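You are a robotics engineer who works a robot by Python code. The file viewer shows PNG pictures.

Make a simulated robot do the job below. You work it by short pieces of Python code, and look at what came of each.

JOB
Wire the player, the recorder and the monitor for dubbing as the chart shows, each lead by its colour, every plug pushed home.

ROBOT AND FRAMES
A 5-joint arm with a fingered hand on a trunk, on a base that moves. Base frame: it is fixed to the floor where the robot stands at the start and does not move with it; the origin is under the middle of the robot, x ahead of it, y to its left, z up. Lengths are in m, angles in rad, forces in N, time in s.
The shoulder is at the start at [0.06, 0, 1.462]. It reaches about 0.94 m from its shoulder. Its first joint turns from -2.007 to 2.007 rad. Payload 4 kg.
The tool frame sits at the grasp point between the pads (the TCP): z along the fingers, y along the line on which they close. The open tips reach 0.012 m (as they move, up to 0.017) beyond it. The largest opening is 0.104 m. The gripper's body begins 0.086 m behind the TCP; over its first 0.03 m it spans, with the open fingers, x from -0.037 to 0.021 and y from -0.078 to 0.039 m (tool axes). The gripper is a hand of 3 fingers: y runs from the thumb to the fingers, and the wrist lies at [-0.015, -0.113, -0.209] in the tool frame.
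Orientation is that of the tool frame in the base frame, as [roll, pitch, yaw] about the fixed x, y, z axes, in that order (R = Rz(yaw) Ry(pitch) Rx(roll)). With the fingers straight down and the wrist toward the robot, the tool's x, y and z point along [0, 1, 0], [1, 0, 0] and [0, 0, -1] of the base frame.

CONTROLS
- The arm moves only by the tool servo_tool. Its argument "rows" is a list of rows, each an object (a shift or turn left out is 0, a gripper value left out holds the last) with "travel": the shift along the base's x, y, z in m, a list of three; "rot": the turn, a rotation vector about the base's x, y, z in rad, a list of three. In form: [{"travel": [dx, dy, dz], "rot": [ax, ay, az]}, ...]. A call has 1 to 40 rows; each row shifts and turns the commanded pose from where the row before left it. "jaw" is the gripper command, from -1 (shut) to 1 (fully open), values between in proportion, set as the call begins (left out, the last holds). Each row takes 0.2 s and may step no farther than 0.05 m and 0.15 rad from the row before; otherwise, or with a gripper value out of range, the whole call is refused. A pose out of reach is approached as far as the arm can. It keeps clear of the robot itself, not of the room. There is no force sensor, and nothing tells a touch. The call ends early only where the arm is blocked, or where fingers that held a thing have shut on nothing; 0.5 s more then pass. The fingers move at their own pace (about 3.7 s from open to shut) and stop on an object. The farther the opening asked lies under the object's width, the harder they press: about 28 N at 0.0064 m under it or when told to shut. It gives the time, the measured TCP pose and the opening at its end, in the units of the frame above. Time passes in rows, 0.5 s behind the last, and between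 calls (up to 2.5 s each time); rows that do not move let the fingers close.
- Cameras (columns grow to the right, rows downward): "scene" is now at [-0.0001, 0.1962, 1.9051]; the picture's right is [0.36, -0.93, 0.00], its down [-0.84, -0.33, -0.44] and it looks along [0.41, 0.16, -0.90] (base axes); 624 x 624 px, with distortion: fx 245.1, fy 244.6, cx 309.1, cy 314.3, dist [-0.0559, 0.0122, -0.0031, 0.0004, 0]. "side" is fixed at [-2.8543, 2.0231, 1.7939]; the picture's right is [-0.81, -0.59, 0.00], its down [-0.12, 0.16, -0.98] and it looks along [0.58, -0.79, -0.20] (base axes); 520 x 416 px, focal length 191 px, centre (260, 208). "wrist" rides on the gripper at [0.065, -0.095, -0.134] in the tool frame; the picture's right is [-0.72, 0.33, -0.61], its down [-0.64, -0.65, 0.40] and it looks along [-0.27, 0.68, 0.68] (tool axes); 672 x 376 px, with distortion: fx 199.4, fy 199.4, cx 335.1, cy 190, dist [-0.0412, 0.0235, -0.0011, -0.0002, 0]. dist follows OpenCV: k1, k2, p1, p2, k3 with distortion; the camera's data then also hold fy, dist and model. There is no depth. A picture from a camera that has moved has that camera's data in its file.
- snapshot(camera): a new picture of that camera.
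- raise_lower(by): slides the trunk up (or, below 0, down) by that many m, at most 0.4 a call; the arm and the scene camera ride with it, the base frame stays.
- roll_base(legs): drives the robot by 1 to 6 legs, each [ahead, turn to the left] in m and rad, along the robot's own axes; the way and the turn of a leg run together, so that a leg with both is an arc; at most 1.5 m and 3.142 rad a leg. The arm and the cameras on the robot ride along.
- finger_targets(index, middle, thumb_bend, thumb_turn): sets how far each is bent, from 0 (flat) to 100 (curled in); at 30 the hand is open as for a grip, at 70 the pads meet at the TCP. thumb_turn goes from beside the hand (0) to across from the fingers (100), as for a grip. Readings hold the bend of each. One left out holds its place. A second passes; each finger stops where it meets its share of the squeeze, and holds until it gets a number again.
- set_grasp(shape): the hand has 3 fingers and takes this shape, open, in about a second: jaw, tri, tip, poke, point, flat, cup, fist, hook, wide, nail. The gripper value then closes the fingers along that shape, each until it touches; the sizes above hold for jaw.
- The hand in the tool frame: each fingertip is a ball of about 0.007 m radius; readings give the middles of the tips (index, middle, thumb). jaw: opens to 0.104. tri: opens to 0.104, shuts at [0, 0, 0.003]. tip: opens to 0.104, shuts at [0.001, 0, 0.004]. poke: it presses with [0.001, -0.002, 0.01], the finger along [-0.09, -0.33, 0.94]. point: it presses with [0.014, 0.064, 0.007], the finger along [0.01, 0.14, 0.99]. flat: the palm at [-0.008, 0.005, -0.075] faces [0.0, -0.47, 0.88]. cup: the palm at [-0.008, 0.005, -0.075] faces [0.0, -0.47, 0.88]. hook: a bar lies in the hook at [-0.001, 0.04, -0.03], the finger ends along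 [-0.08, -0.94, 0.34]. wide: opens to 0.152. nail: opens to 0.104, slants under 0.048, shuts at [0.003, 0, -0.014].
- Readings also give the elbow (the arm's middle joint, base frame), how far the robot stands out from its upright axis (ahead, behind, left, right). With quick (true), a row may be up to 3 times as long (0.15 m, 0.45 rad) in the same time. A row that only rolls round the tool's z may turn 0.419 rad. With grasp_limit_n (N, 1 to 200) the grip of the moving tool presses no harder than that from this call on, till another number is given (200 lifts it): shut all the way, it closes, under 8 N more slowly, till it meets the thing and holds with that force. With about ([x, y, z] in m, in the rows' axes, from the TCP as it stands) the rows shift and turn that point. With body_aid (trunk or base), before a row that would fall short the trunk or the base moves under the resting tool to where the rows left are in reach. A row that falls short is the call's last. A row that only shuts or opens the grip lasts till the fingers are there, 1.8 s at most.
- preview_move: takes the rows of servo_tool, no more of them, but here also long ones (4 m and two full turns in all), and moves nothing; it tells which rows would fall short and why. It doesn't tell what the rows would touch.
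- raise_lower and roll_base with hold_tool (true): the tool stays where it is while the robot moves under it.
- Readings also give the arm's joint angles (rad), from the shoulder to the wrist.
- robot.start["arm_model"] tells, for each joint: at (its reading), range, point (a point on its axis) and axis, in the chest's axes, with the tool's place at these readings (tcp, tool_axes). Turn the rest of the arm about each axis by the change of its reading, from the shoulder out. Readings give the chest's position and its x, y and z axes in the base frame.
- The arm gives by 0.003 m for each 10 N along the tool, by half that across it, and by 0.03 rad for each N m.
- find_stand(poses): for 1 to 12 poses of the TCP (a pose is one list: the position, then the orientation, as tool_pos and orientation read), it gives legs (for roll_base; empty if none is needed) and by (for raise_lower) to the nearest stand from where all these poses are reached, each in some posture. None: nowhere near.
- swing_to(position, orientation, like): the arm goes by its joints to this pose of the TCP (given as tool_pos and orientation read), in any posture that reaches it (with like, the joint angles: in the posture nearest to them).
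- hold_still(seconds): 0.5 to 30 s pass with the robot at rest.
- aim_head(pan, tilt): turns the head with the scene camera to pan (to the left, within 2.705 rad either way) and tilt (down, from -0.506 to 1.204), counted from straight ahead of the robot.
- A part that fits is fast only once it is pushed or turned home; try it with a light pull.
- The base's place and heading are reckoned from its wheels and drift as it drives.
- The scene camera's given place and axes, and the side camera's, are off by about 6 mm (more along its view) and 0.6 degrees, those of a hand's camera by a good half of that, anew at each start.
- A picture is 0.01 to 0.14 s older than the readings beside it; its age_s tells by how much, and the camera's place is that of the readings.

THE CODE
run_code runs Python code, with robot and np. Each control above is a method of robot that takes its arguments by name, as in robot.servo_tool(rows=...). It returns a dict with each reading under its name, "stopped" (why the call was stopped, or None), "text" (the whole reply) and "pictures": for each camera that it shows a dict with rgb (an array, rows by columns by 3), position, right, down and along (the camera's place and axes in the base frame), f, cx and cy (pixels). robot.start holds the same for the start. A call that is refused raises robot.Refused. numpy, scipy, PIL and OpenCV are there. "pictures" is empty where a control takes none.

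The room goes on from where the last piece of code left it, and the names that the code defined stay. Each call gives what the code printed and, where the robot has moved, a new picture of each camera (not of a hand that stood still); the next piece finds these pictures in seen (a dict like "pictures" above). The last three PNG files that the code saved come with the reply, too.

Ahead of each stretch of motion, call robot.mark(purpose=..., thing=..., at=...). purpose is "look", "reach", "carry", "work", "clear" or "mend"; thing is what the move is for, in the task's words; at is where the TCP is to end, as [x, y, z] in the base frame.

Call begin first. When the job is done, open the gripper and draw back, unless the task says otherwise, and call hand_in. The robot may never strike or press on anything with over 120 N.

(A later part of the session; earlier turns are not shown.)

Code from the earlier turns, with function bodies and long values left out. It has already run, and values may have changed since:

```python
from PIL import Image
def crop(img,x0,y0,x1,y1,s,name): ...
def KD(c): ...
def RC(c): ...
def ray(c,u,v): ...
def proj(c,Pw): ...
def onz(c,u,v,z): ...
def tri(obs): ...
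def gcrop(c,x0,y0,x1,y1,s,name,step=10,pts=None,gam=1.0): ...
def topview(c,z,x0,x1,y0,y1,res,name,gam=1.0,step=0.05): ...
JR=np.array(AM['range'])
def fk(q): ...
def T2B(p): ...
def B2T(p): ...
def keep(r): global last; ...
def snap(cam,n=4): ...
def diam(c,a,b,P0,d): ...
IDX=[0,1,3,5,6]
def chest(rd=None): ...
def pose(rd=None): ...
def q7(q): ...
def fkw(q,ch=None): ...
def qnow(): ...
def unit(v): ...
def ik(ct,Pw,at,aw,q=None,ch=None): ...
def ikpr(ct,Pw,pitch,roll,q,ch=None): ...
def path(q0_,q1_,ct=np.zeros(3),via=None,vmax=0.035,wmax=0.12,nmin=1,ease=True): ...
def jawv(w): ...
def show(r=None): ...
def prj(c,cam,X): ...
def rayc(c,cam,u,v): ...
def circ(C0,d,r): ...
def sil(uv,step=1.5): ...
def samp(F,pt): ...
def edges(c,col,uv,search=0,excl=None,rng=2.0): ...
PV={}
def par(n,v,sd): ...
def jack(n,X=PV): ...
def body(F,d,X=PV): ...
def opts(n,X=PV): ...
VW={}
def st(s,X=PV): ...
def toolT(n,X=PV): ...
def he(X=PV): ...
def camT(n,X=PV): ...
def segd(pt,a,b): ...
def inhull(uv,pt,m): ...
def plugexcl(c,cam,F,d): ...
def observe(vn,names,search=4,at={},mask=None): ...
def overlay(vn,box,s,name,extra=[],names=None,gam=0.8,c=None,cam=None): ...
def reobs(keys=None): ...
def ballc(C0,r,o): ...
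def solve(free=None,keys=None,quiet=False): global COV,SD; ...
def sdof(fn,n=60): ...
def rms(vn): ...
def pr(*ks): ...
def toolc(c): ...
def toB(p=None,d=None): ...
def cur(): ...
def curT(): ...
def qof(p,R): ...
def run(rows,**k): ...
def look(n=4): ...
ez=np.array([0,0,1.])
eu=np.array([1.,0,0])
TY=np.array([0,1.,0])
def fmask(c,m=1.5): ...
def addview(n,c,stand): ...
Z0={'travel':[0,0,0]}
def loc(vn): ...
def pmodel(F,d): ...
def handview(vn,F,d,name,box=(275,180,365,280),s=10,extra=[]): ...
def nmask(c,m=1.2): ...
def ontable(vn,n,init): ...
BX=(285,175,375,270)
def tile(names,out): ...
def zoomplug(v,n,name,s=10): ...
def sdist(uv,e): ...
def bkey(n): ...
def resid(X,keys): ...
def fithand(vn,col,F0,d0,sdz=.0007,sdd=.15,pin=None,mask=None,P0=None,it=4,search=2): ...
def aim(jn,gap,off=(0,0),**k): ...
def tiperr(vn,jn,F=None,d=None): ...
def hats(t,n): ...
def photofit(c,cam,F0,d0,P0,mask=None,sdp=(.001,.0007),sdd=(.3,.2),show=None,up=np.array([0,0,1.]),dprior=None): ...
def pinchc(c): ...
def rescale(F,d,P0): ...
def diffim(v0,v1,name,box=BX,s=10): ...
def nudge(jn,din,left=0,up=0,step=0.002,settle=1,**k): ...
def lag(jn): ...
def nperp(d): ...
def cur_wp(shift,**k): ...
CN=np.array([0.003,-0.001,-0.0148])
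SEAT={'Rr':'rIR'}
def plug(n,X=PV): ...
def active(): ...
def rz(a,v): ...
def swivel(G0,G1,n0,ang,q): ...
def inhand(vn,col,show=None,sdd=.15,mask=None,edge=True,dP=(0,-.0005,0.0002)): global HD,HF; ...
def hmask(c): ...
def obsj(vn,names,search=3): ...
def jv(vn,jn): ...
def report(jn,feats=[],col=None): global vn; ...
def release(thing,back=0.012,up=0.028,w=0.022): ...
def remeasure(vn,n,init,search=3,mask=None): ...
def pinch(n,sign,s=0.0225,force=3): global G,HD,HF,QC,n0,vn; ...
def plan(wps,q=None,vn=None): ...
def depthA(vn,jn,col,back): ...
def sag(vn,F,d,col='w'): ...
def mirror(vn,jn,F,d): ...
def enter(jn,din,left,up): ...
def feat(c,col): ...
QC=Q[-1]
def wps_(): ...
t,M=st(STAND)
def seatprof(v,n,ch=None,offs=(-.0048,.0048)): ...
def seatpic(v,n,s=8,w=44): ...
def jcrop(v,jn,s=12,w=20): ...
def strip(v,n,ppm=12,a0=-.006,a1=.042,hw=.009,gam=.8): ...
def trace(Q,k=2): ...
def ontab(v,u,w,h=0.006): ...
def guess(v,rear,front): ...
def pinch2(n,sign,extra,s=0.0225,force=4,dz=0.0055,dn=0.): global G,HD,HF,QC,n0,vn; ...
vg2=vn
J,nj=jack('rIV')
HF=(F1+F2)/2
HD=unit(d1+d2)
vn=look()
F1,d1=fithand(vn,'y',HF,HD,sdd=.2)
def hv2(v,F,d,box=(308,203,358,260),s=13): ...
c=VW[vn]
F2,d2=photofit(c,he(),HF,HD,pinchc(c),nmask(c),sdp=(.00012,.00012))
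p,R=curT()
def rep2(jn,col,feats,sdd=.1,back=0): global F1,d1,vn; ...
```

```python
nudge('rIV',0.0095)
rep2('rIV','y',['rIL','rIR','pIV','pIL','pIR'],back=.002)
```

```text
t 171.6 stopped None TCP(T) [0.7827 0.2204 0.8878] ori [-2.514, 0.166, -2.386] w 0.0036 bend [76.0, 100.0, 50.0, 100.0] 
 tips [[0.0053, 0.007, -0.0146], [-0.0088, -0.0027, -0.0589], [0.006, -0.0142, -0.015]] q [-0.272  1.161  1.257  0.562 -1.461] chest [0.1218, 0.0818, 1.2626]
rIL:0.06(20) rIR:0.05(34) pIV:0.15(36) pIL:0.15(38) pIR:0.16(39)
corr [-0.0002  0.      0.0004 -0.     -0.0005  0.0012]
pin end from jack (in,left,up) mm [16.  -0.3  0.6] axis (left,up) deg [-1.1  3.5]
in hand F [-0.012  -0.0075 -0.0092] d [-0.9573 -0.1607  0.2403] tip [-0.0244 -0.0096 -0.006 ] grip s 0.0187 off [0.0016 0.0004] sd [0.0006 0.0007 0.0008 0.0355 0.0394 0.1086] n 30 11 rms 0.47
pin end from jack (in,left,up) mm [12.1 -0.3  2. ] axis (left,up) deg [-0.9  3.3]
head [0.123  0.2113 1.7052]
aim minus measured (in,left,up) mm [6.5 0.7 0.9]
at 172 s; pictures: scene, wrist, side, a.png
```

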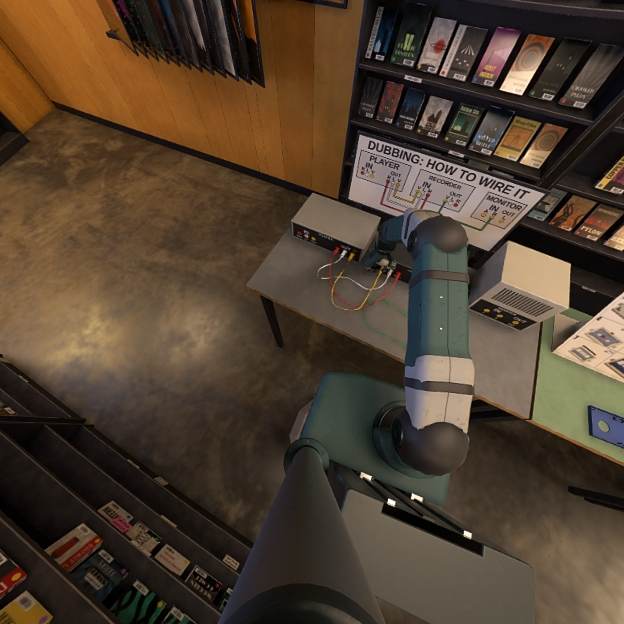

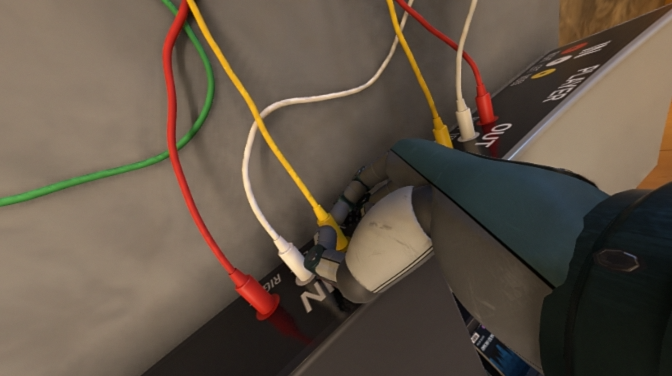

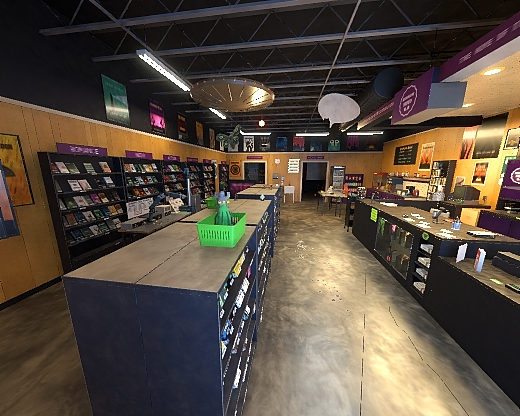

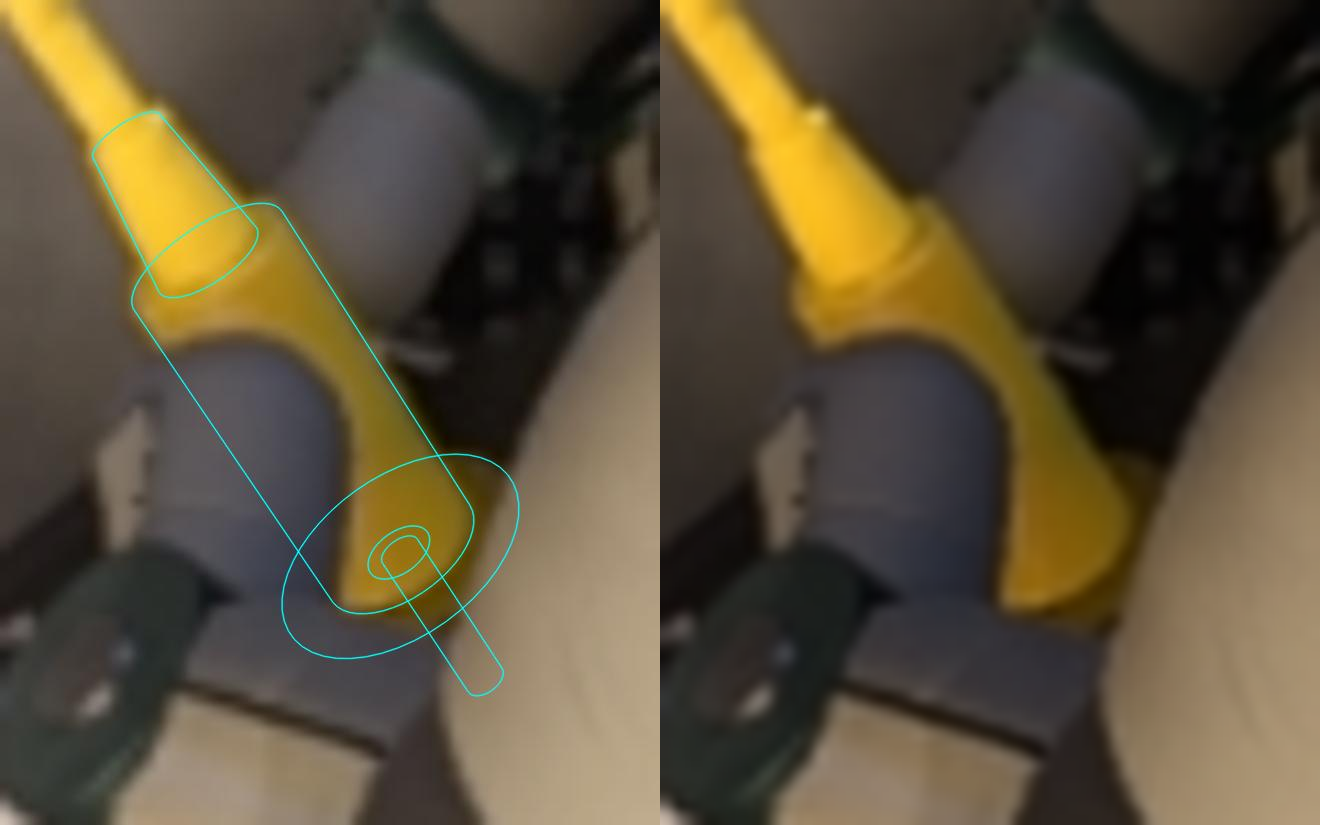

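```python
par('Yr',[0,0,0],[.005,.06,.06]);SEAT['Yr']='rIV'
va=vn
Image.fromarray(np.vstack([np.hstack([strip(vn,n+s,a0=-.008,hw=.011) for s in 'rp']) for n in 'YWR'])).save('a.png')
print([(n,seatprof(vn,n,0,(-.0055,-.005,.005,.0055))) for n in ['Yr','Wr','Rr','Yp','Wp','Rp']])
```

```text
[('Yr', array([1.53, 2.05, 2.76, 2.6 ])), ('Wr', array([1.3 , 1.84, 1.95, 1.59])), ('Rr', array([0.89, 0.28, 0.57, 0.39])), ('Yp', array([2.02, 2.18, 1.89, 1.54])), ('Wp', array([1.8 , 1.84, 1.01, 0.88])), ('Rp', array([ 2.45, -0.16,  0.69,  0.62]))]
at 172 s; pictures: a.png
```

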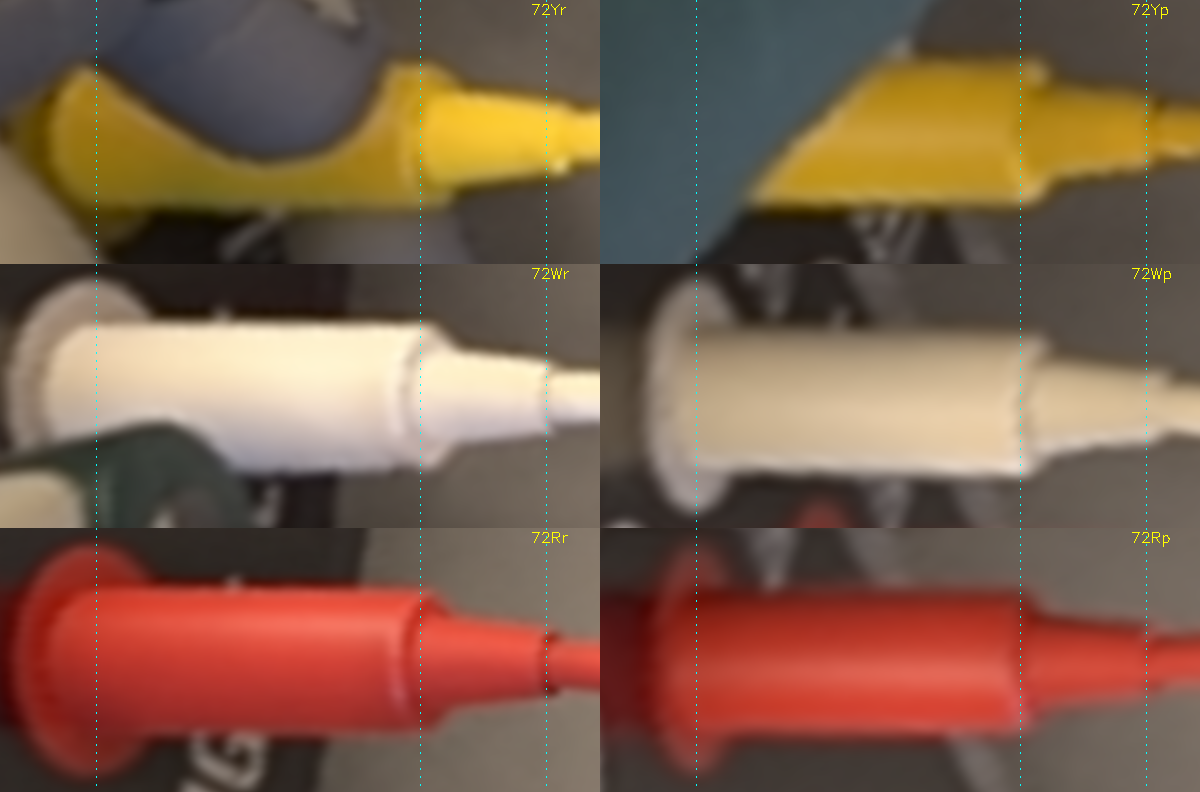

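```python
v_=toB(d=0.001*nj+0.0005*ez).tolist();b_=toB(d=-0.0125/4*nj).tolist()
run([{'travel':v_}]*2+[Z0]+[{'travel':b_}]*4+[Z0])
rep2('rIV','y',['rIL','rIR','pIV','pIL','pIR'],back=.002)
Image.fromarray(np.vstack([np.hstack([strip(v,n+'r',a0=-.008,hw=.011) for v in (va,vn)]) for n in 'YWR'])).save('b.png')
```

```text
t 173.3 stopped None TCP(T) [0.7823 0.2184 0.89  ] ori [-2.516, 0.169, -2.393] w 0.0026 bend [75.0, 100.0, 50.0, 100.0] 
 tips [[0.0037, 0.0068, -0.013], [-0.0088, -0.0027, -0.0589], [0.0047, -0.0139, -0.015]] q [-0.276  1.14   1.288  0.541 -1.456] chest [0.1239, 0.0839, 1.2627]
rIL:0.07(19) rIR:0.08(34) pIV:0.14(35) pIL:0.17(37) pIR:0.17(38)
corr [ 0.     -0.0001  0.0012  0.0007 -0.0003  0.0019]
pin end from jack (in,left,up) mm [14.7 -0.8  2.4] axis (left,up) deg [-1.3  3.7]
in hand F [-0.0132 -0.0069 -0.0081] d [-0.9538 -0.1503  0.2601] tip [-0.0256 -0.0088 -0.0047] grip s 0.0185 off [0.0012 0.0004] sd [0.0005 0.0007 0.0007 0.0338 0.0373 0.1061] n 30 11 rms 0.45
pin end from jack (in,left,up) mm [12.2 -0.5  2.5] axis (left,up) deg [-1.2  2.3]
head [0.1274 0.2115 1.7052]
aim minus measured (in,left,up) mm [-2.9  1.   1.3]
at 173 s; pictures: scene, wrist, side, a.png, b.png
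```

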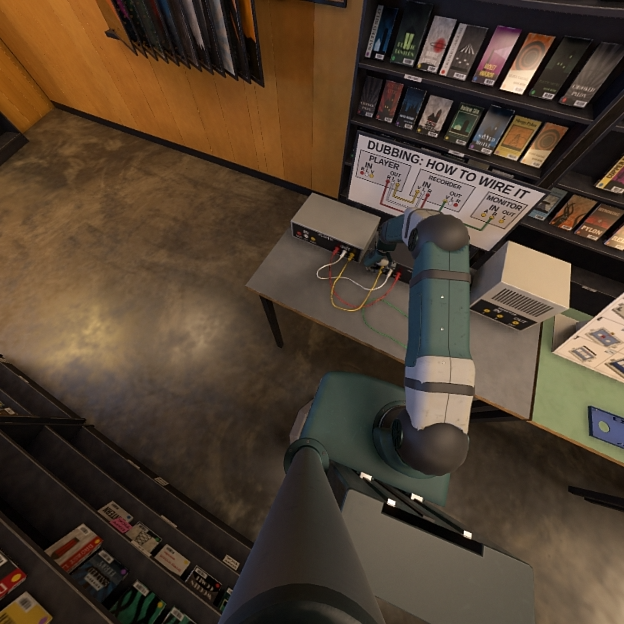

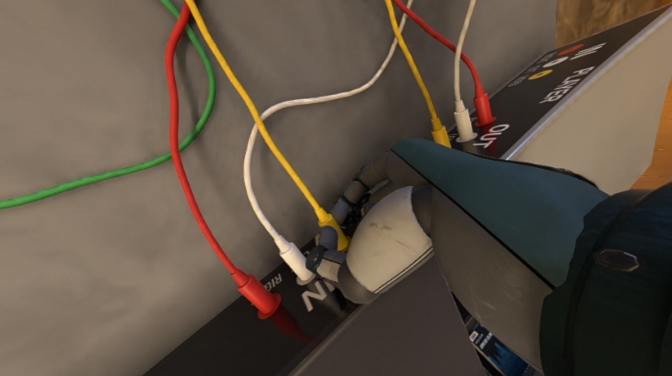

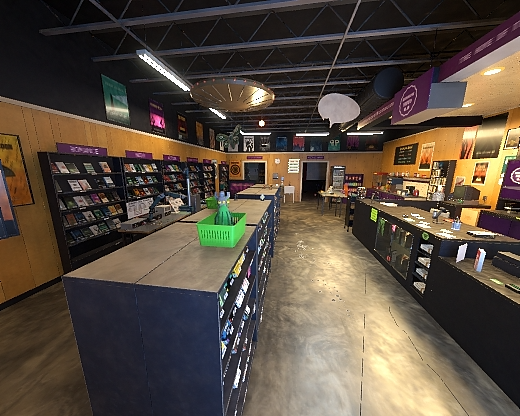

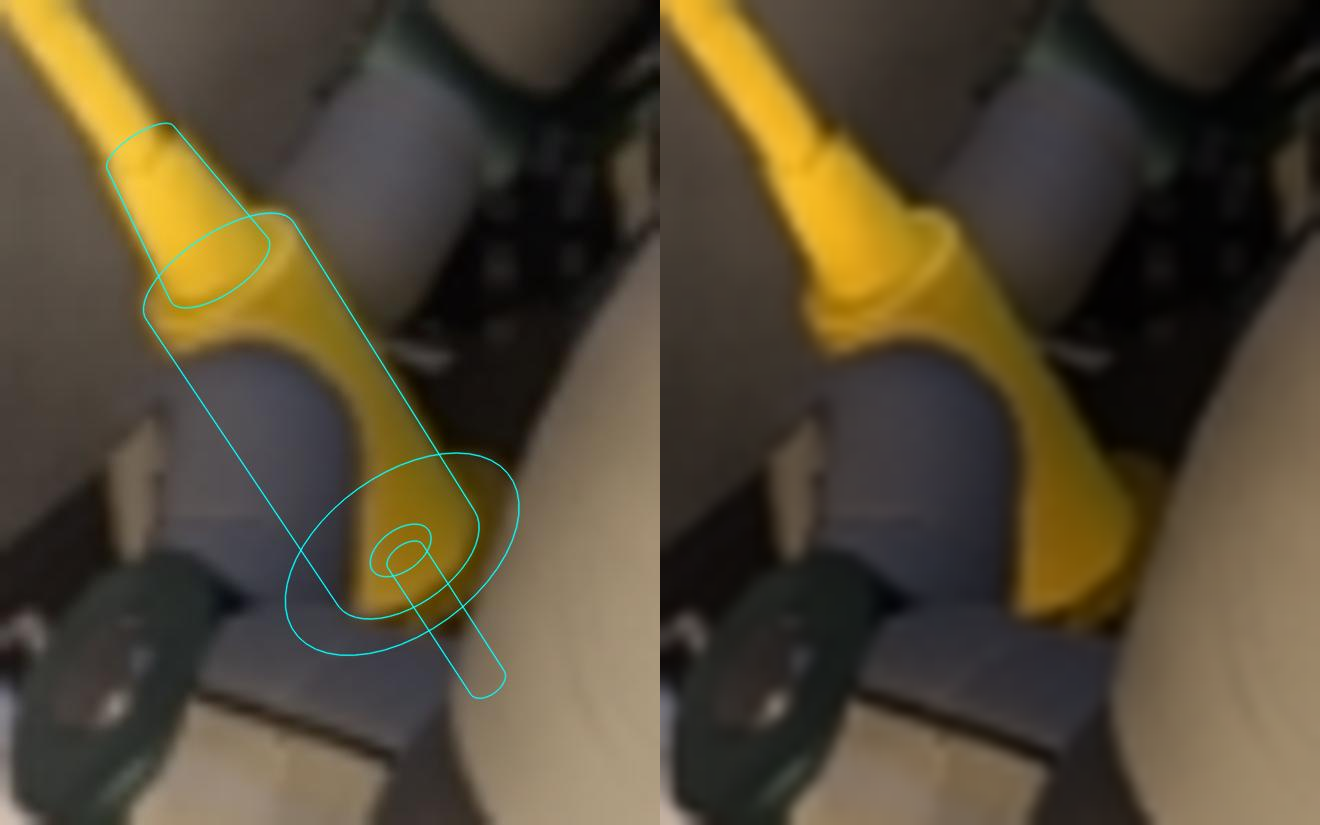

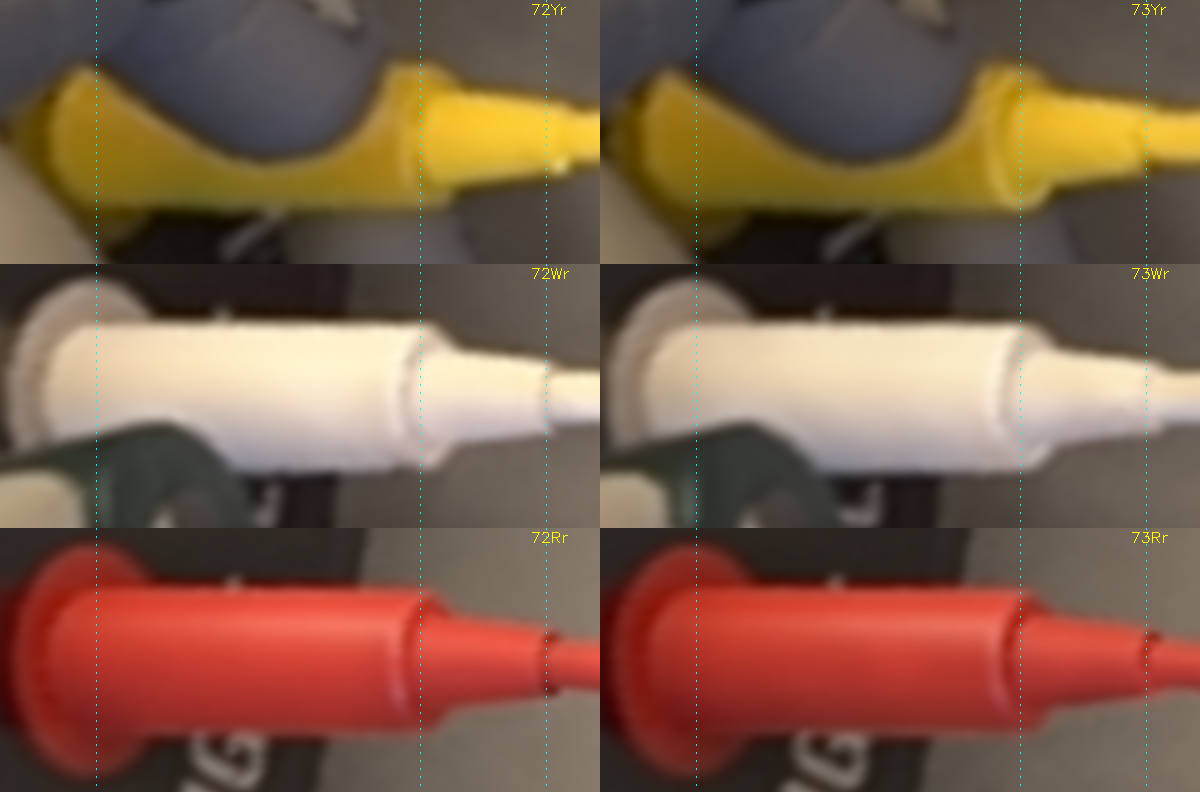

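```python
print(JR[IDX])
for v in (vg2,'65'):
    remeasure(v,'Gf4',PV['Gf3'],mask=nmask(VW[v],2))
F,d=plug('Gf4');G=F-.022*d
def tryik(P,n0,d,seeds):
    for s in seeds:
        q,e=ik(CN,toB(P),TY,toB(d=n0),q=np.array(s,float));p,R,_=fkw(q)
        if e<2e-4 and (M@R)[2,2]<0: return q,((M@R).T@d)
    return None,None
for ex in (0,-.14,-.2,-.3):
    n0=rz(ex,nperp(d))
    for sd_ in ([0,1.,1.4,1.3,2.7],[0,1.,1.4,1.3,-2.7]):
        print('A',ex,*tryik(G,n0,rz(ex+.1,d),[sd_]))
for ang in (0,.14,.6,.8,.9,1.,1.1,1.2):
    n0=rz(ang,-nperp(d));print('B',ang,*tryik(G+[.03*(ang>.2),0,0],n0,rz(ang-.07,d),[[0,1.,2.2,-.7,0]]))
F,d=plug('Gn3');G=F-.022*d
for ang in (0,.14,.6,.8,.9,1.,1.1):
    n0=rz(ang,-nperp(d));print('Bn',ang,*tryik(G+np.array([.06,-.05,0])*(ang>.2),n0,rz(ang-.07,d),[[0,1.,2.2,-.7,0]]))
```

```text
[[-1.9548  1.9548]
 [-0.3142  2.7053]
 [ 0.0349  2.5656]
 [-2.0071  2.0071]
 [-3.002   3.002 ]]
Gf4 [ 0.6286 -0.0067 -1.9217] [0.0001 0.0002 0.0086]
Gf4 [ 0.6266 -0.0072 -1.9245] [0.0001 0.0001 0.0092]
A 0 None None
A 0 [ 0.0649  1.2807  1.2886  1.283  -2.6347] [ 0.9437 -0.0998  0.3153]
A -0.14 None None
A -0.14 [ 0.0593  1.3528  1.1707  1.3974 -2.4369] [ 0.8858 -0.0998  0.4533]
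A -0.2 None None
A -0.2 [ 0.0577  1.3966  1.0995  1.4658 -2.3485] [ 0.849  -0.0998  0.5189]
A -0.3 None None
A -0.3 [ 0.0564  1.5007  0.9309  1.6224 -2.1922] [ 0.7617 -0.0998  0.6402]
B 0 [ 0.1942  1.0145  2.2501 -0.798   0.3392] [-0.9758 -0.0699 -0.2072]
B 0.14 [ 0.1857  0.9979  2.2389 -0.7491  0.1724] [-0.9921 -0.0699 -0.104 ]
B 0.6 [ 0.1475  0.9967  2.1494 -0.683  -0.359 ] [-0.973  -0.0699  0.2198]
B 0.8 [ 0.1304  1.0157  2.1696 -0.7843 -0.5994] [-0.9226 -0.0699  0.3794]
B 0.9 [ 0.1214  1.0354  2.1838 -0.8675 -0.7253] [-0.8801 -0.0699  0.4696]
B 1.0 [ 0.1121  1.0679  2.1987 -0.9821 -0.8585] [-0.8184 -0.0699  0.5704]
B 1.1 [ 0.1023  1.1224  2.2093 -1.1426 -1.004 ] [-0.7248 -0.0699  0.6854]
B 1.2 [ 0.0916  1.2207  2.2004 -1.3784 -1.1752] [-0.5687 -0.0699  0.8196]
Bn 0 [ 0.2331  1.048   2.507  -1.0628  0.1059] [-0.9955 -0.0699 -0.0636]
Bn 0.14 [ 0.2199  1.037   2.5047 -1.0474 -0.0528] [-0.997  -0.0699  0.0318]
Bn 0.6 [ 0.2768  1.0538  2.3723 -1.0747 -0.7264] [-0.8796 -0.0699  0.4705]
Bn 0.8 [ 0.2545  1.166   2.3802 -1.3542 -0.9999] [-0.7278 -0.0699  0.6822]
Bn 0.9 [ 0.2421  1.2801  2.3573 -1.5862 -1.1664] [-0.578  -0.0699  0.813 ]
Bn 1.0 [ 0.2263  1.5049  2.2388 -1.9676 -1.4125] [-0.2556 -0.0699  0.9642]
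Bn 1.1 None None
at 173 s; pictures: none, as the robot has not moved
```

```python
F,d=plug('Gf4');G=F-.022*d;n0=rz(.14,-nperp(d))
p,R=curT();out=-0.032*R[:,2]-0.008*eu
rows1,Q1=plan([cur_wp(out,vmax=0.012)])
release('yellow plug in the recorder IN VIDEO jack',back=0.008,up=0.032)
p,R=curT()
rows2,Q2=plan([dict(ct=CN,P=G+[0,0,.045],at=TY,aw=n0,seed=[.2,.9,2.2,-.7,0.2],via=[p+R@CN+[-.03,-.02,.06],G+[.01,.04,.13]],vmax=.04,wmax=.145)]);trace(Q2)
robot.mark(purpose='reach',thing='first plug of the green lead',at=toB(G).tolist())
run(rows2)
vn=look();observe(vn,['rOV'],3);obsj(vn,['rIV','rIL','rIR'],2);loc(vn)
remeasure(vn,'Gf5',PV['Gf4'],mask=nmask(VW[vn],2));zoomplug(vn,'Gf5','a.png',12)
Image.fromarray(VW[vn]['rgb']).resize((1344,752),Image.BICUBIC).save('b.png')
```

```text
t 175.2 stopped None TCP(T) [0.7627 0.2386 0.9144] ori [-2.523, 0.169, -2.389] w 0.0246 bend [71.0, 93.0, 50.0, 100.0] 
 tips [[0.003, 0.0189, -0.0129], [-0.0092, -0.0046, -0.048], [0.0033, -0.0191, -0.0147]] q [-0.314  1.063  1.367  0.541 -1.417] chest [0.1237, 0.0838, 1.2622]
[-0.32  1.06  1.37  0.54 -1.42] [0.755 0.245 0.927] low [0.74  0.289 0.912] front [0.781 0.232 1.038] cam [0.674 0.215 1.066]
[-0.31  1.01  1.45  0.49 -1.32] [0.749 0.239 0.938] low [0.739 0.285 0.924] front [0.771 0.221 1.049] cam [0.662 0.214 1.075]
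[-0.29  0.94  1.55  0.41 -1.18] [0.738 0.226 0.951] low [0.736 0.273 0.939] front [0.769 0.299 1.002] cam [0.644 0.209 1.084]
[-0.25  0.85  1.69  0.3  -1.01] [0.724 0.204 0.963] low [0.729 0.217 0.953] front [0.766 0.267 1.019] cam [0.623 0.199 1.092]
[-0.2   0.77  1.85  0.17 -0.82] [0.706 0.173 0.971] low [0.714 0.186 0.962] front [0.759 0.22  1.033] cam [0.602 0.182 1.097]
[-0.12  0.7   2.    0.03 -0.62] [0.687 0.137 0.974] low [0.698 0.147 0.966] front [0.747 0.164 1.041] cam [0.582 0.161 1.098]
[-0.04  0.67  2.13 -0.13 -0.43] [0.669 0.099 0.97 ] low [0.683 0.107 0.964] front [0.73  0.104 1.042] cam [0.568 0.14  1.092]
[ 0.04  0.68  2.23 -0.29 -0.24] [0.654 0.066 0.96 ] low [0.67  0.071 0.955] front [0.71  0.049 1.033] cam [0.558 0.119 1.082]
[ 0.11  0.72  2.29 -0.44 -0.07] [0.643 0.04  0.944] low [0.66  0.042 0.94 ] front [0.696 0.049 0.976] cam [0.554 0.101 1.067]
[ 0.16  0.78  2.31 -0.58  0.07] [0.637 0.023 0.927] low [0.654 0.022 0.924] front [0.689 0.021 0.961] cam [0.553 0.089 1.051]
[ 0.19  0.85  2.32 -0.67  0.17] [0.634 0.013 0.912] low [0.651 0.011 0.909] front [0.684 0.004 0.947] cam [0.553 0.082 1.037]
[ 0.19  0.85  2.32 -0.67  0.17] [0.634 0.013 0.912] low [0.651 0.011 0.909] front [0.684 0.004 0.947] cam [0.553 0.082 1.037]
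t 179.8 stopped None TCP(T) [0.6352 0.0119 0.8964] ori [-3.139, -0.103, 1.839] w 0.0246 bend [71.0, 93.0, 50.0, 100.0] 
 tips [[0.0023, 0.0189, -0.0144], [-0.0092, -0.0046, -0.048], [0.0033, -0.0191, -0.0147]] q [ 0.188  0.852  2.307 -0.667  0.171] chest [0.1236, 0.0837, 1.2622]
rOV:0.07(30) rIV:0.09(11) rIL:0.09(30) rIR:0.11(26)
corr [-0.0002  0.0002  0.0008  0.0001 -0.0009  0.001 ]
Gf5 [ 0.628  -0.0068 -1.9375] [0.0015 0.0009 0.0728]
at 180 s; pictures: scene, wrist, side, a.png, b.png
```

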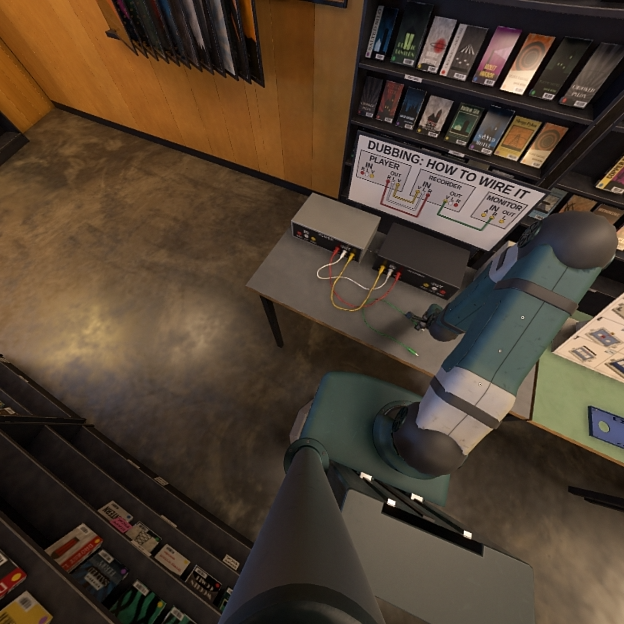

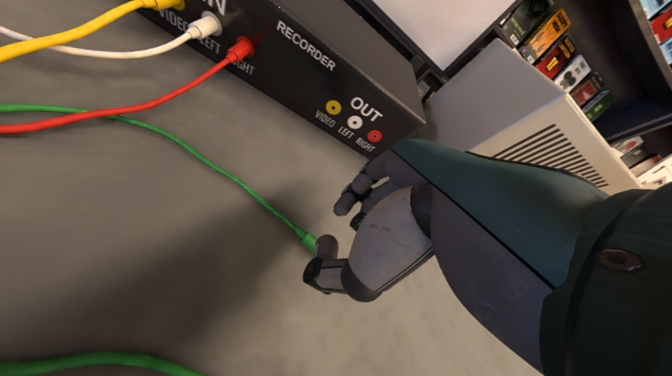

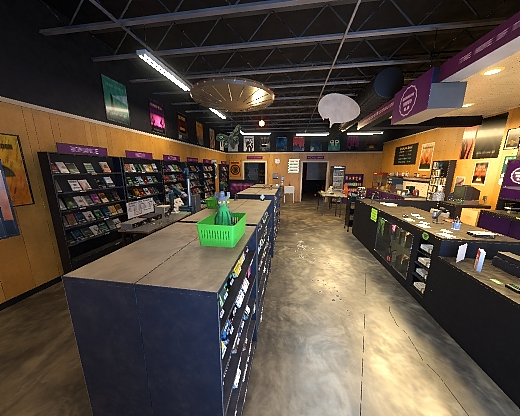

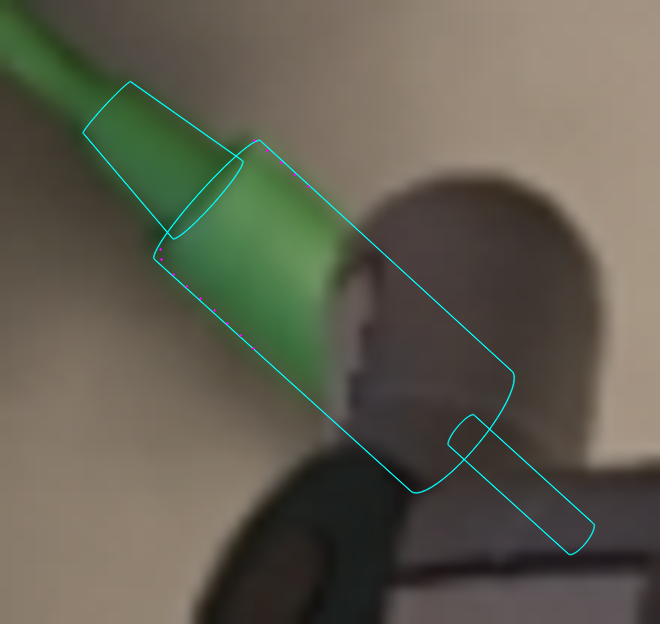

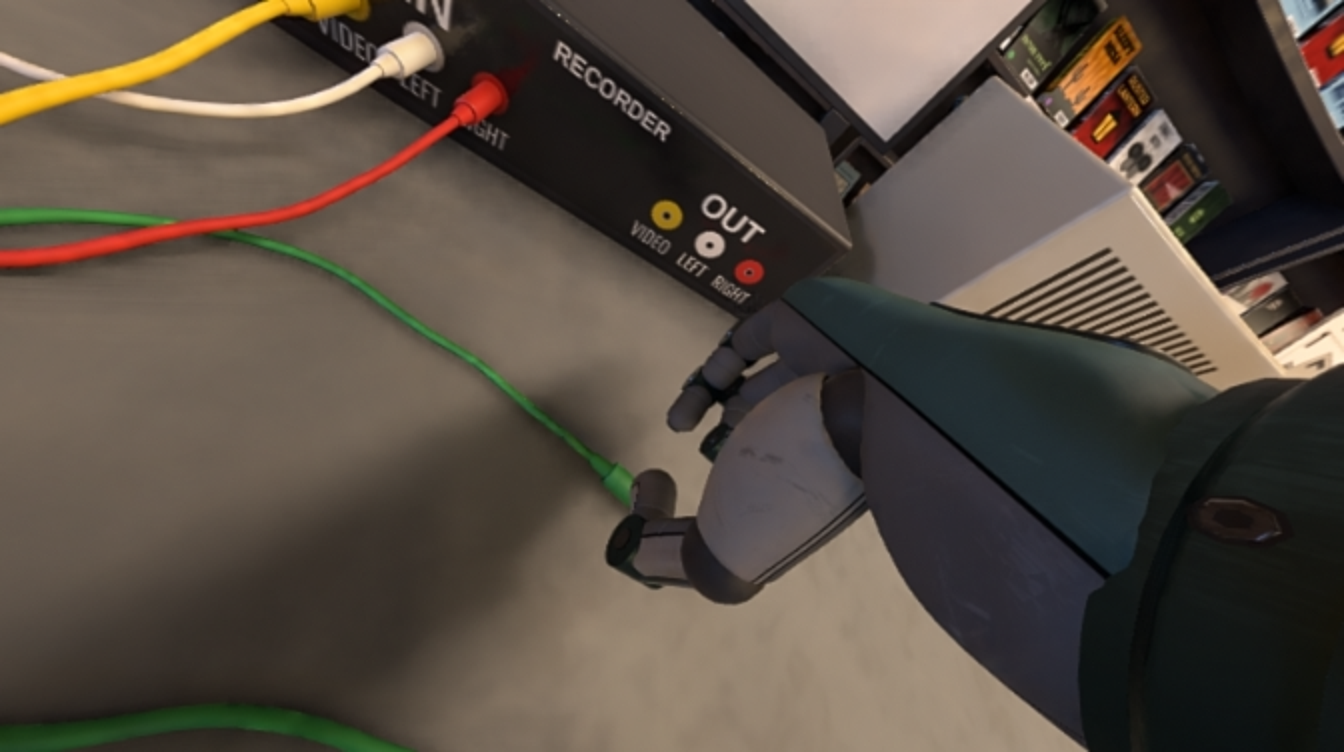

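```python
PV['Gf5'][2]=-1.922
pinch2('Gf5',-1,0.12,s=0.022,force=3)
p,R=toolT(vn);print(p+R@HF,R@HD)
G1=G+[.035,-.012,0];ang=0.92;n1=rz(ang,n0)
rows,Q=swivel(G,G1,n0,ang,QC);print(len(rows));trace(Q,3)
```

```text
t 181.3 stopped None TCP(T) [0.6365 0.0124 0.8543] ori [3.139, -0.12, 1.821] w 0.0246 bend [71.0, 93.0, 50.0, 100.0] 
 tips [[0.0023, 0.0189, -0.0144], [-0.0092, -0.0046, -0.048], [0.0033, -0.0191, -0.0147]] q [ 0.185  0.995  2.238 -0.749  0.197] chest [0.1238, 0.0836, 1.2622]
t 182.8 stopped None TCP(T) [0.6363 0.0124 0.8546] ori [3.139, -0.12, 1.821] w 0.0072 bend [75.0, 96.0, 50.0, 100.0] 
 tips [[0.0028, 0.0093, -0.0128], [-0.009, -0.0045, -0.0508], [0.0023, -0.0139, -0.0142]] q [ 0.185  0.993  2.239 -0.747  0.197] chest [0.1237, 0.0836, 1.2622]
pinch error [-0.0004  0.0002  0.0034]
in hand F [-0.0189 -0.0035 -0.0151] d [-0.9921 -0.0479 -0.1163] tip [-0.0318 -0.0041 -0.0166] grip s 0.0217 off [0.0008 0.0002] sd [0.0005 0.0005 0.0007 0.0225 0.0296 0.0925] n 23 12 rms 0.32
[ 0.6279 -0.0066  0.8676] [-0.275  -0.9615 -0.0008]
11
[ 0.19  1.    2.24 -0.75  0.19] [0.636 0.014 0.866] low [0.652 0.011 0.864] front [0.685 0.003 0.902] cam [0.555 0.082 0.992]
[ 0.17  0.99  2.2  -0.69 -0.13] [0.646 0.01  0.867] low [0.663 0.012 0.864] front [0.697 0.02  0.901] cam [0.549 0.077 0.98 ]
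[ 0.16  1.    2.18 -0.74 -0.47] [0.657 0.007 0.867] low [0.673 0.012 0.864] front [0.702 0.014 0.895] cam [0.538 0.066 0.963]
[ 0.14  1.06  2.19 -0.94 -0.82] [0.667 0.003 0.867] low [0.682 0.012 0.864] front [0.705 0.03  0.896] cam [0.524 0.047 0.933]
[ 0.13  1.1   2.19 -1.06 -0.95] [0.671 0.002 0.867] low [0.684 0.012 0.864] front [0.703 0.035 0.895] cam [0.519 0.038 0.917]
at 183 s; pictures: scene, wrist, side, a.png
```

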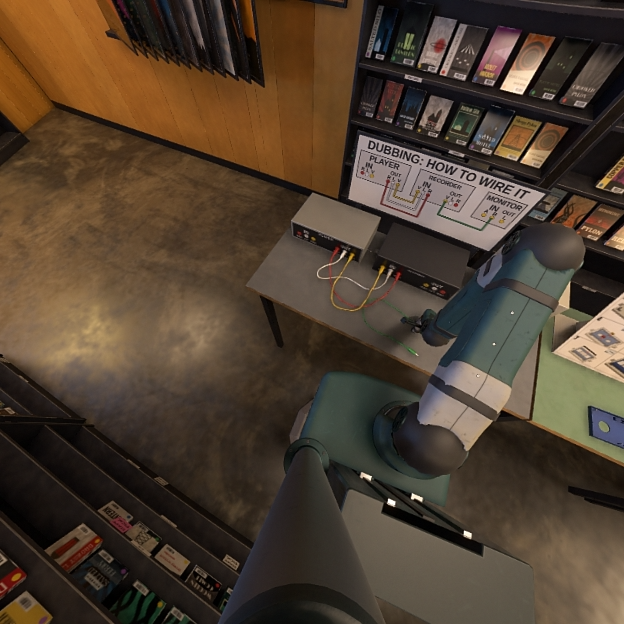

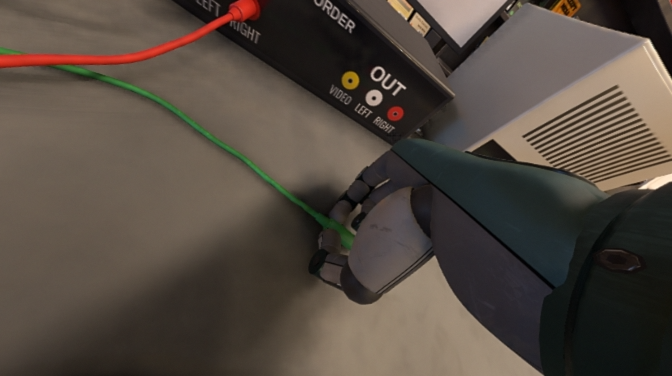

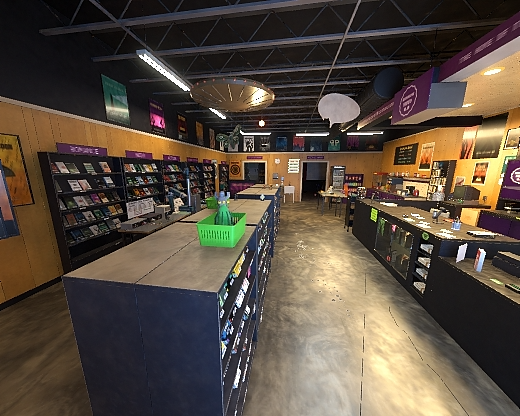

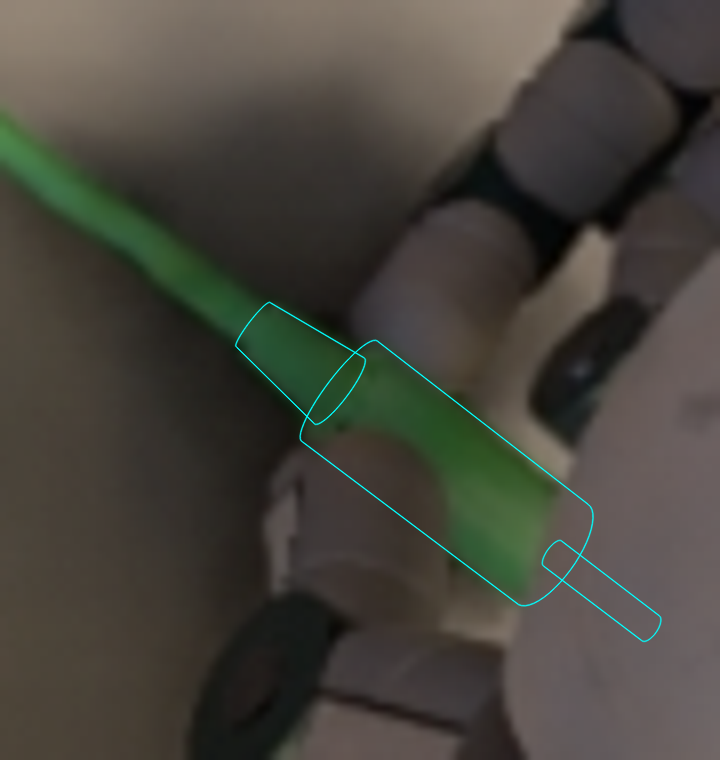

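```python
J,nj=jack('rOV')
robot.mark(purpose='carry',thing='green lead to the recorder OUT VIDEO jack',at=toB(J-0.05*nj).tolist())
run(rows);QC=Q[-1]
vn=look();p,R=toolT(vn)
HD=unit(np.array([-.88,-.05,.46]));HF=pinchc(VW[vn])+.021*HD
HF,HD=fithand(vn,'g',HF,HD,sdd=.2);handview(vn,HF,HD,'a.png',BX,8)
print(p+R@HF,R@HD,p+R@CN)
Image.fromarray(hv2(vn,HF,HD)).save('b.png')
```

```text
t 185.5 stopped None TCP(T) [ 0.6795 -0.006   0.8606] ori [-3.141, 0.702, 2.744] w 0.0071 bend [75.0, 97.0, 50.0, 100.0] 
 tips [[0.0031, 0.0088, -0.014], [-0.0089, -0.0033, -0.0535], [0.003, -0.0131, -0.0146]] q [ 0.127  1.093  2.189 -1.054 -0.953] chest [0.1235, 0.0834, 1.2622]
in hand F [-0.017  -0.0033 -0.003 ] d [-0.8893 -0.053   0.4542] tip [-0.0285 -0.004   0.0029] grip s 0.0227 off [0.0006 0.0003] sd [0.0009 0.0007 0.0006 0.0257 0.0224 0.131 ] n 25 6 rms 0.28
[ 0.6852 -0.0157  0.8729] [ 0.5783 -0.7832  0.2285] [0.6724 0.0034 0.869 ]
at 186 s; pictures: scene, wrist, side, a.png, b.png
```

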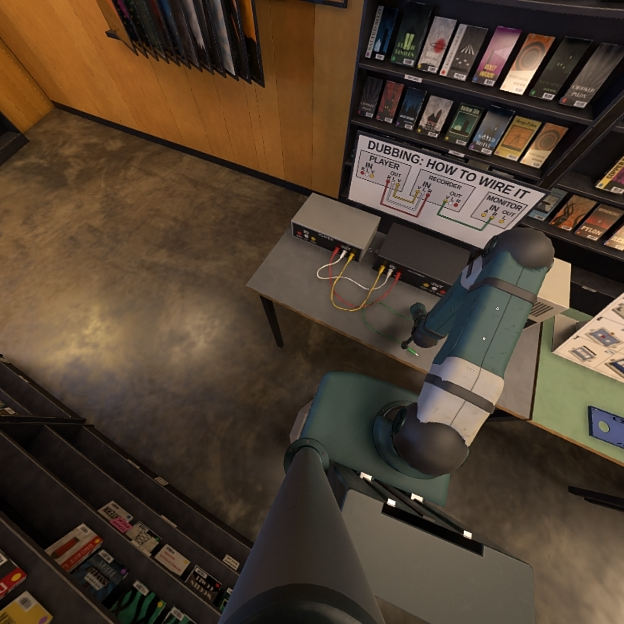

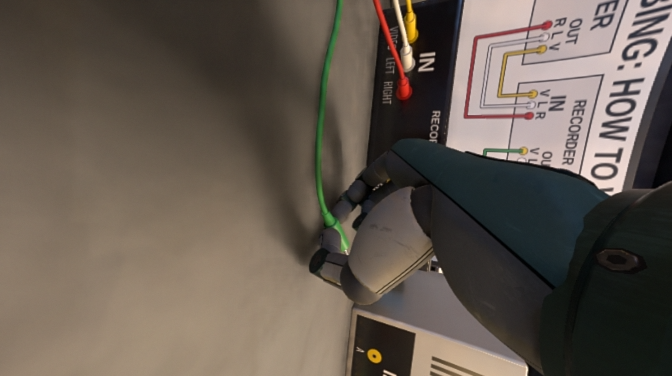

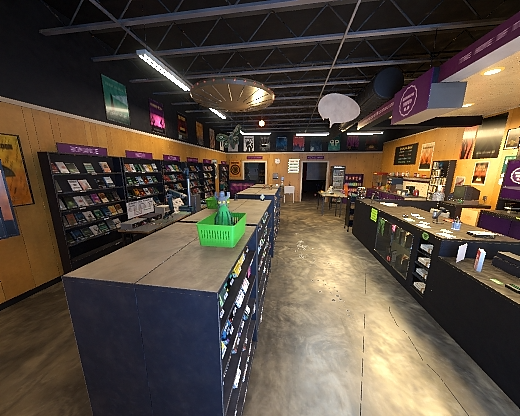

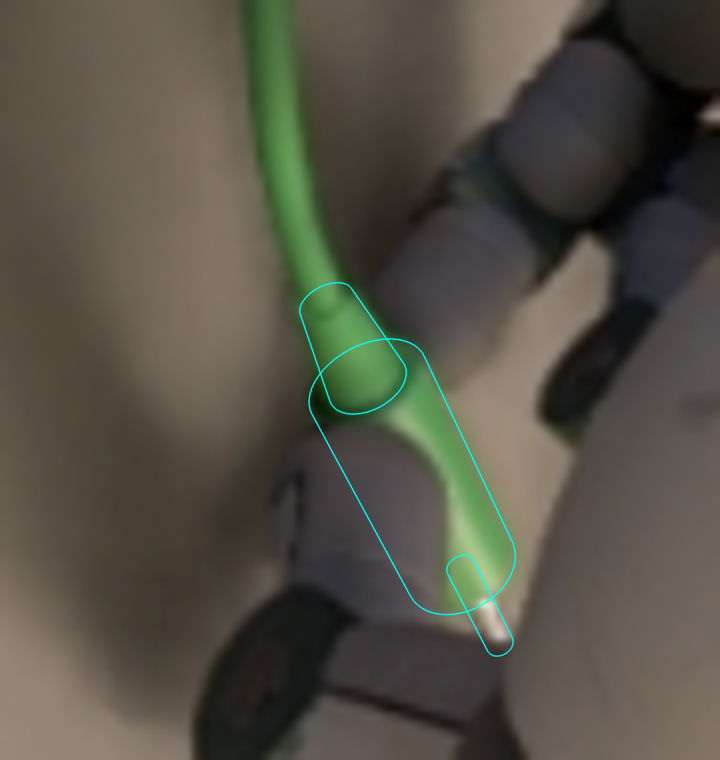

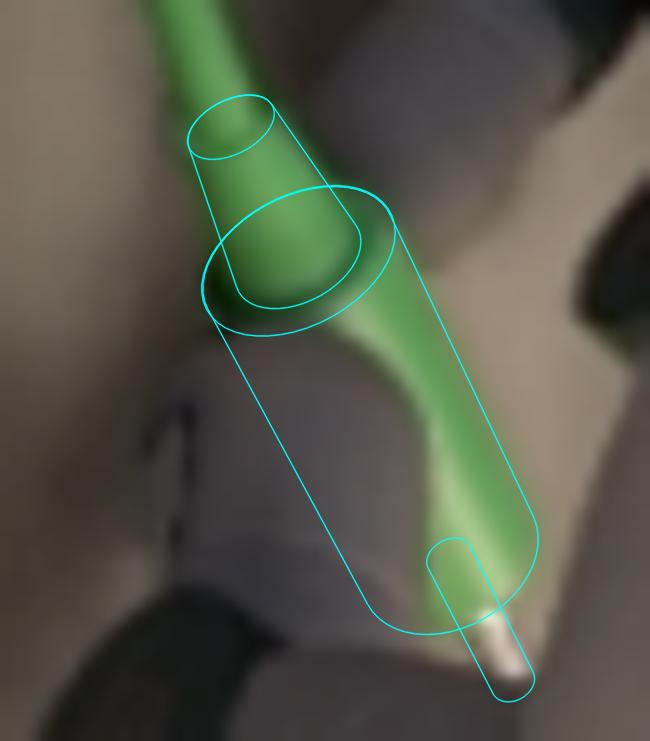

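```python
rows,Q=plan([dict(ct=CN,P=G1+[0,0,.018],at=TY,aw=n1,vmax=.008,ease=False),
     aim('rOV',0.022,seed=[.1,1.0,1.7,.0,-1.6],via=[np.array([.69,.02,.925])],vmax=.02,wmax=.1)],q=QC);print(len(rows));trace(Q,3)
run([Z0]+rows,jaw=-1,grasp_limit_n=20)
vn=look()
Image.fromarray(VW[vn]['rgb']).resize((1344,752),Image.BICUBIC).save('b.png')
F1,d1=fithand(vn,'g',HF,HD,sdd=.2);e=tiperr(vn,'rOV',F1,d1)
handview(vn,F1,d1,'a.png',(290,180,400,290),8,extra=jv(vn,'rOV'))
```

```text
18
[ 0.13  1.1   2.19 -1.06 -0.95] [0.67  0.002 0.867] low [0.684 0.012 0.864] front [0.703 0.035 0.896] cam [0.519 0.038 0.917]
[ 0.13  1.04  2.22 -1.04 -0.95] [0.671 0.002 0.885] low [0.684 0.012 0.882] front [0.703 0.035 0.913] cam [0.519 0.038 0.935]
[ 0.1   0.98  2.23 -0.9  -1.09] [0.668 0.012 0.893] low [0.681 0.023 0.888] front [0.699 0.052 0.915] cam [0.518 0.037 0.954]
[ 0.06  0.91  2.2  -0.67 -1.28] [0.673 0.024 0.901] low [0.682 0.037 0.893] front [0.698 0.071 0.914] cam [0.529 0.032 0.978]
[ 0.03  0.88  2.1  -0.39 -1.5 ] [0.689 0.034 0.905] low [0.693 0.08  0.891] front [0.705 0.086 0.909] cam [0.557 0.025 1.001]
[ 0.02  0.91  1.95 -0.14 -1.7 ] [0.715 0.039 0.904] low [0.708 0.084 0.886] front [0.721 0.093 0.901] cam [0.598 0.018 1.017]
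[ 0.02  0.95  1.81  0.05 -1.83] [0.738 0.041 0.901] low [0.724 0.083 0.881] front [0.744 0.036 1.016] cam [0.634 0.013 1.025]
[ 0.02  0.95  1.81  0.05 -1.83] [0.738 0.041 0.901] low [0.724 0.083 0.881] front [0.744 0.036 1.016] cam [0.634 0.013 1.025]
t 190.3 stopped None TCP(T) [0.7472 0.0341 0.8924] ori [-2.405, 0.324, -2.296] w 0.0044 bend [75.0, 100.0, 50.0, 100.0] 
 tips [[0.0033, 0.0077, -0.0132], [-0.0095, -0.0035, -0.0579], [0.0022, -0.013, -0.015]] q [ 0.019  0.946  1.806  0.052 -1.829] chest [0.1237, 0.0836, 1.2622]
in hand F [-0.0186 -0.0032 -0.0075] d [-0.9664 -0.027   0.2555] tip [-0.0311 -0.0035 -0.0042] grip s 0.0222 off [0.0006 0.0002] sd [0.0007 0.0006 0.0006 0.0287 0.0377 0.1354] n 24 8 rms 0.38
pin end from jack (in,left,up) mm [-23.5   4.5   7.2] axis (left,up) deg [8.8 8.4]
at 190 s; pictures: scene, wrist, side, b.png, a.png
```

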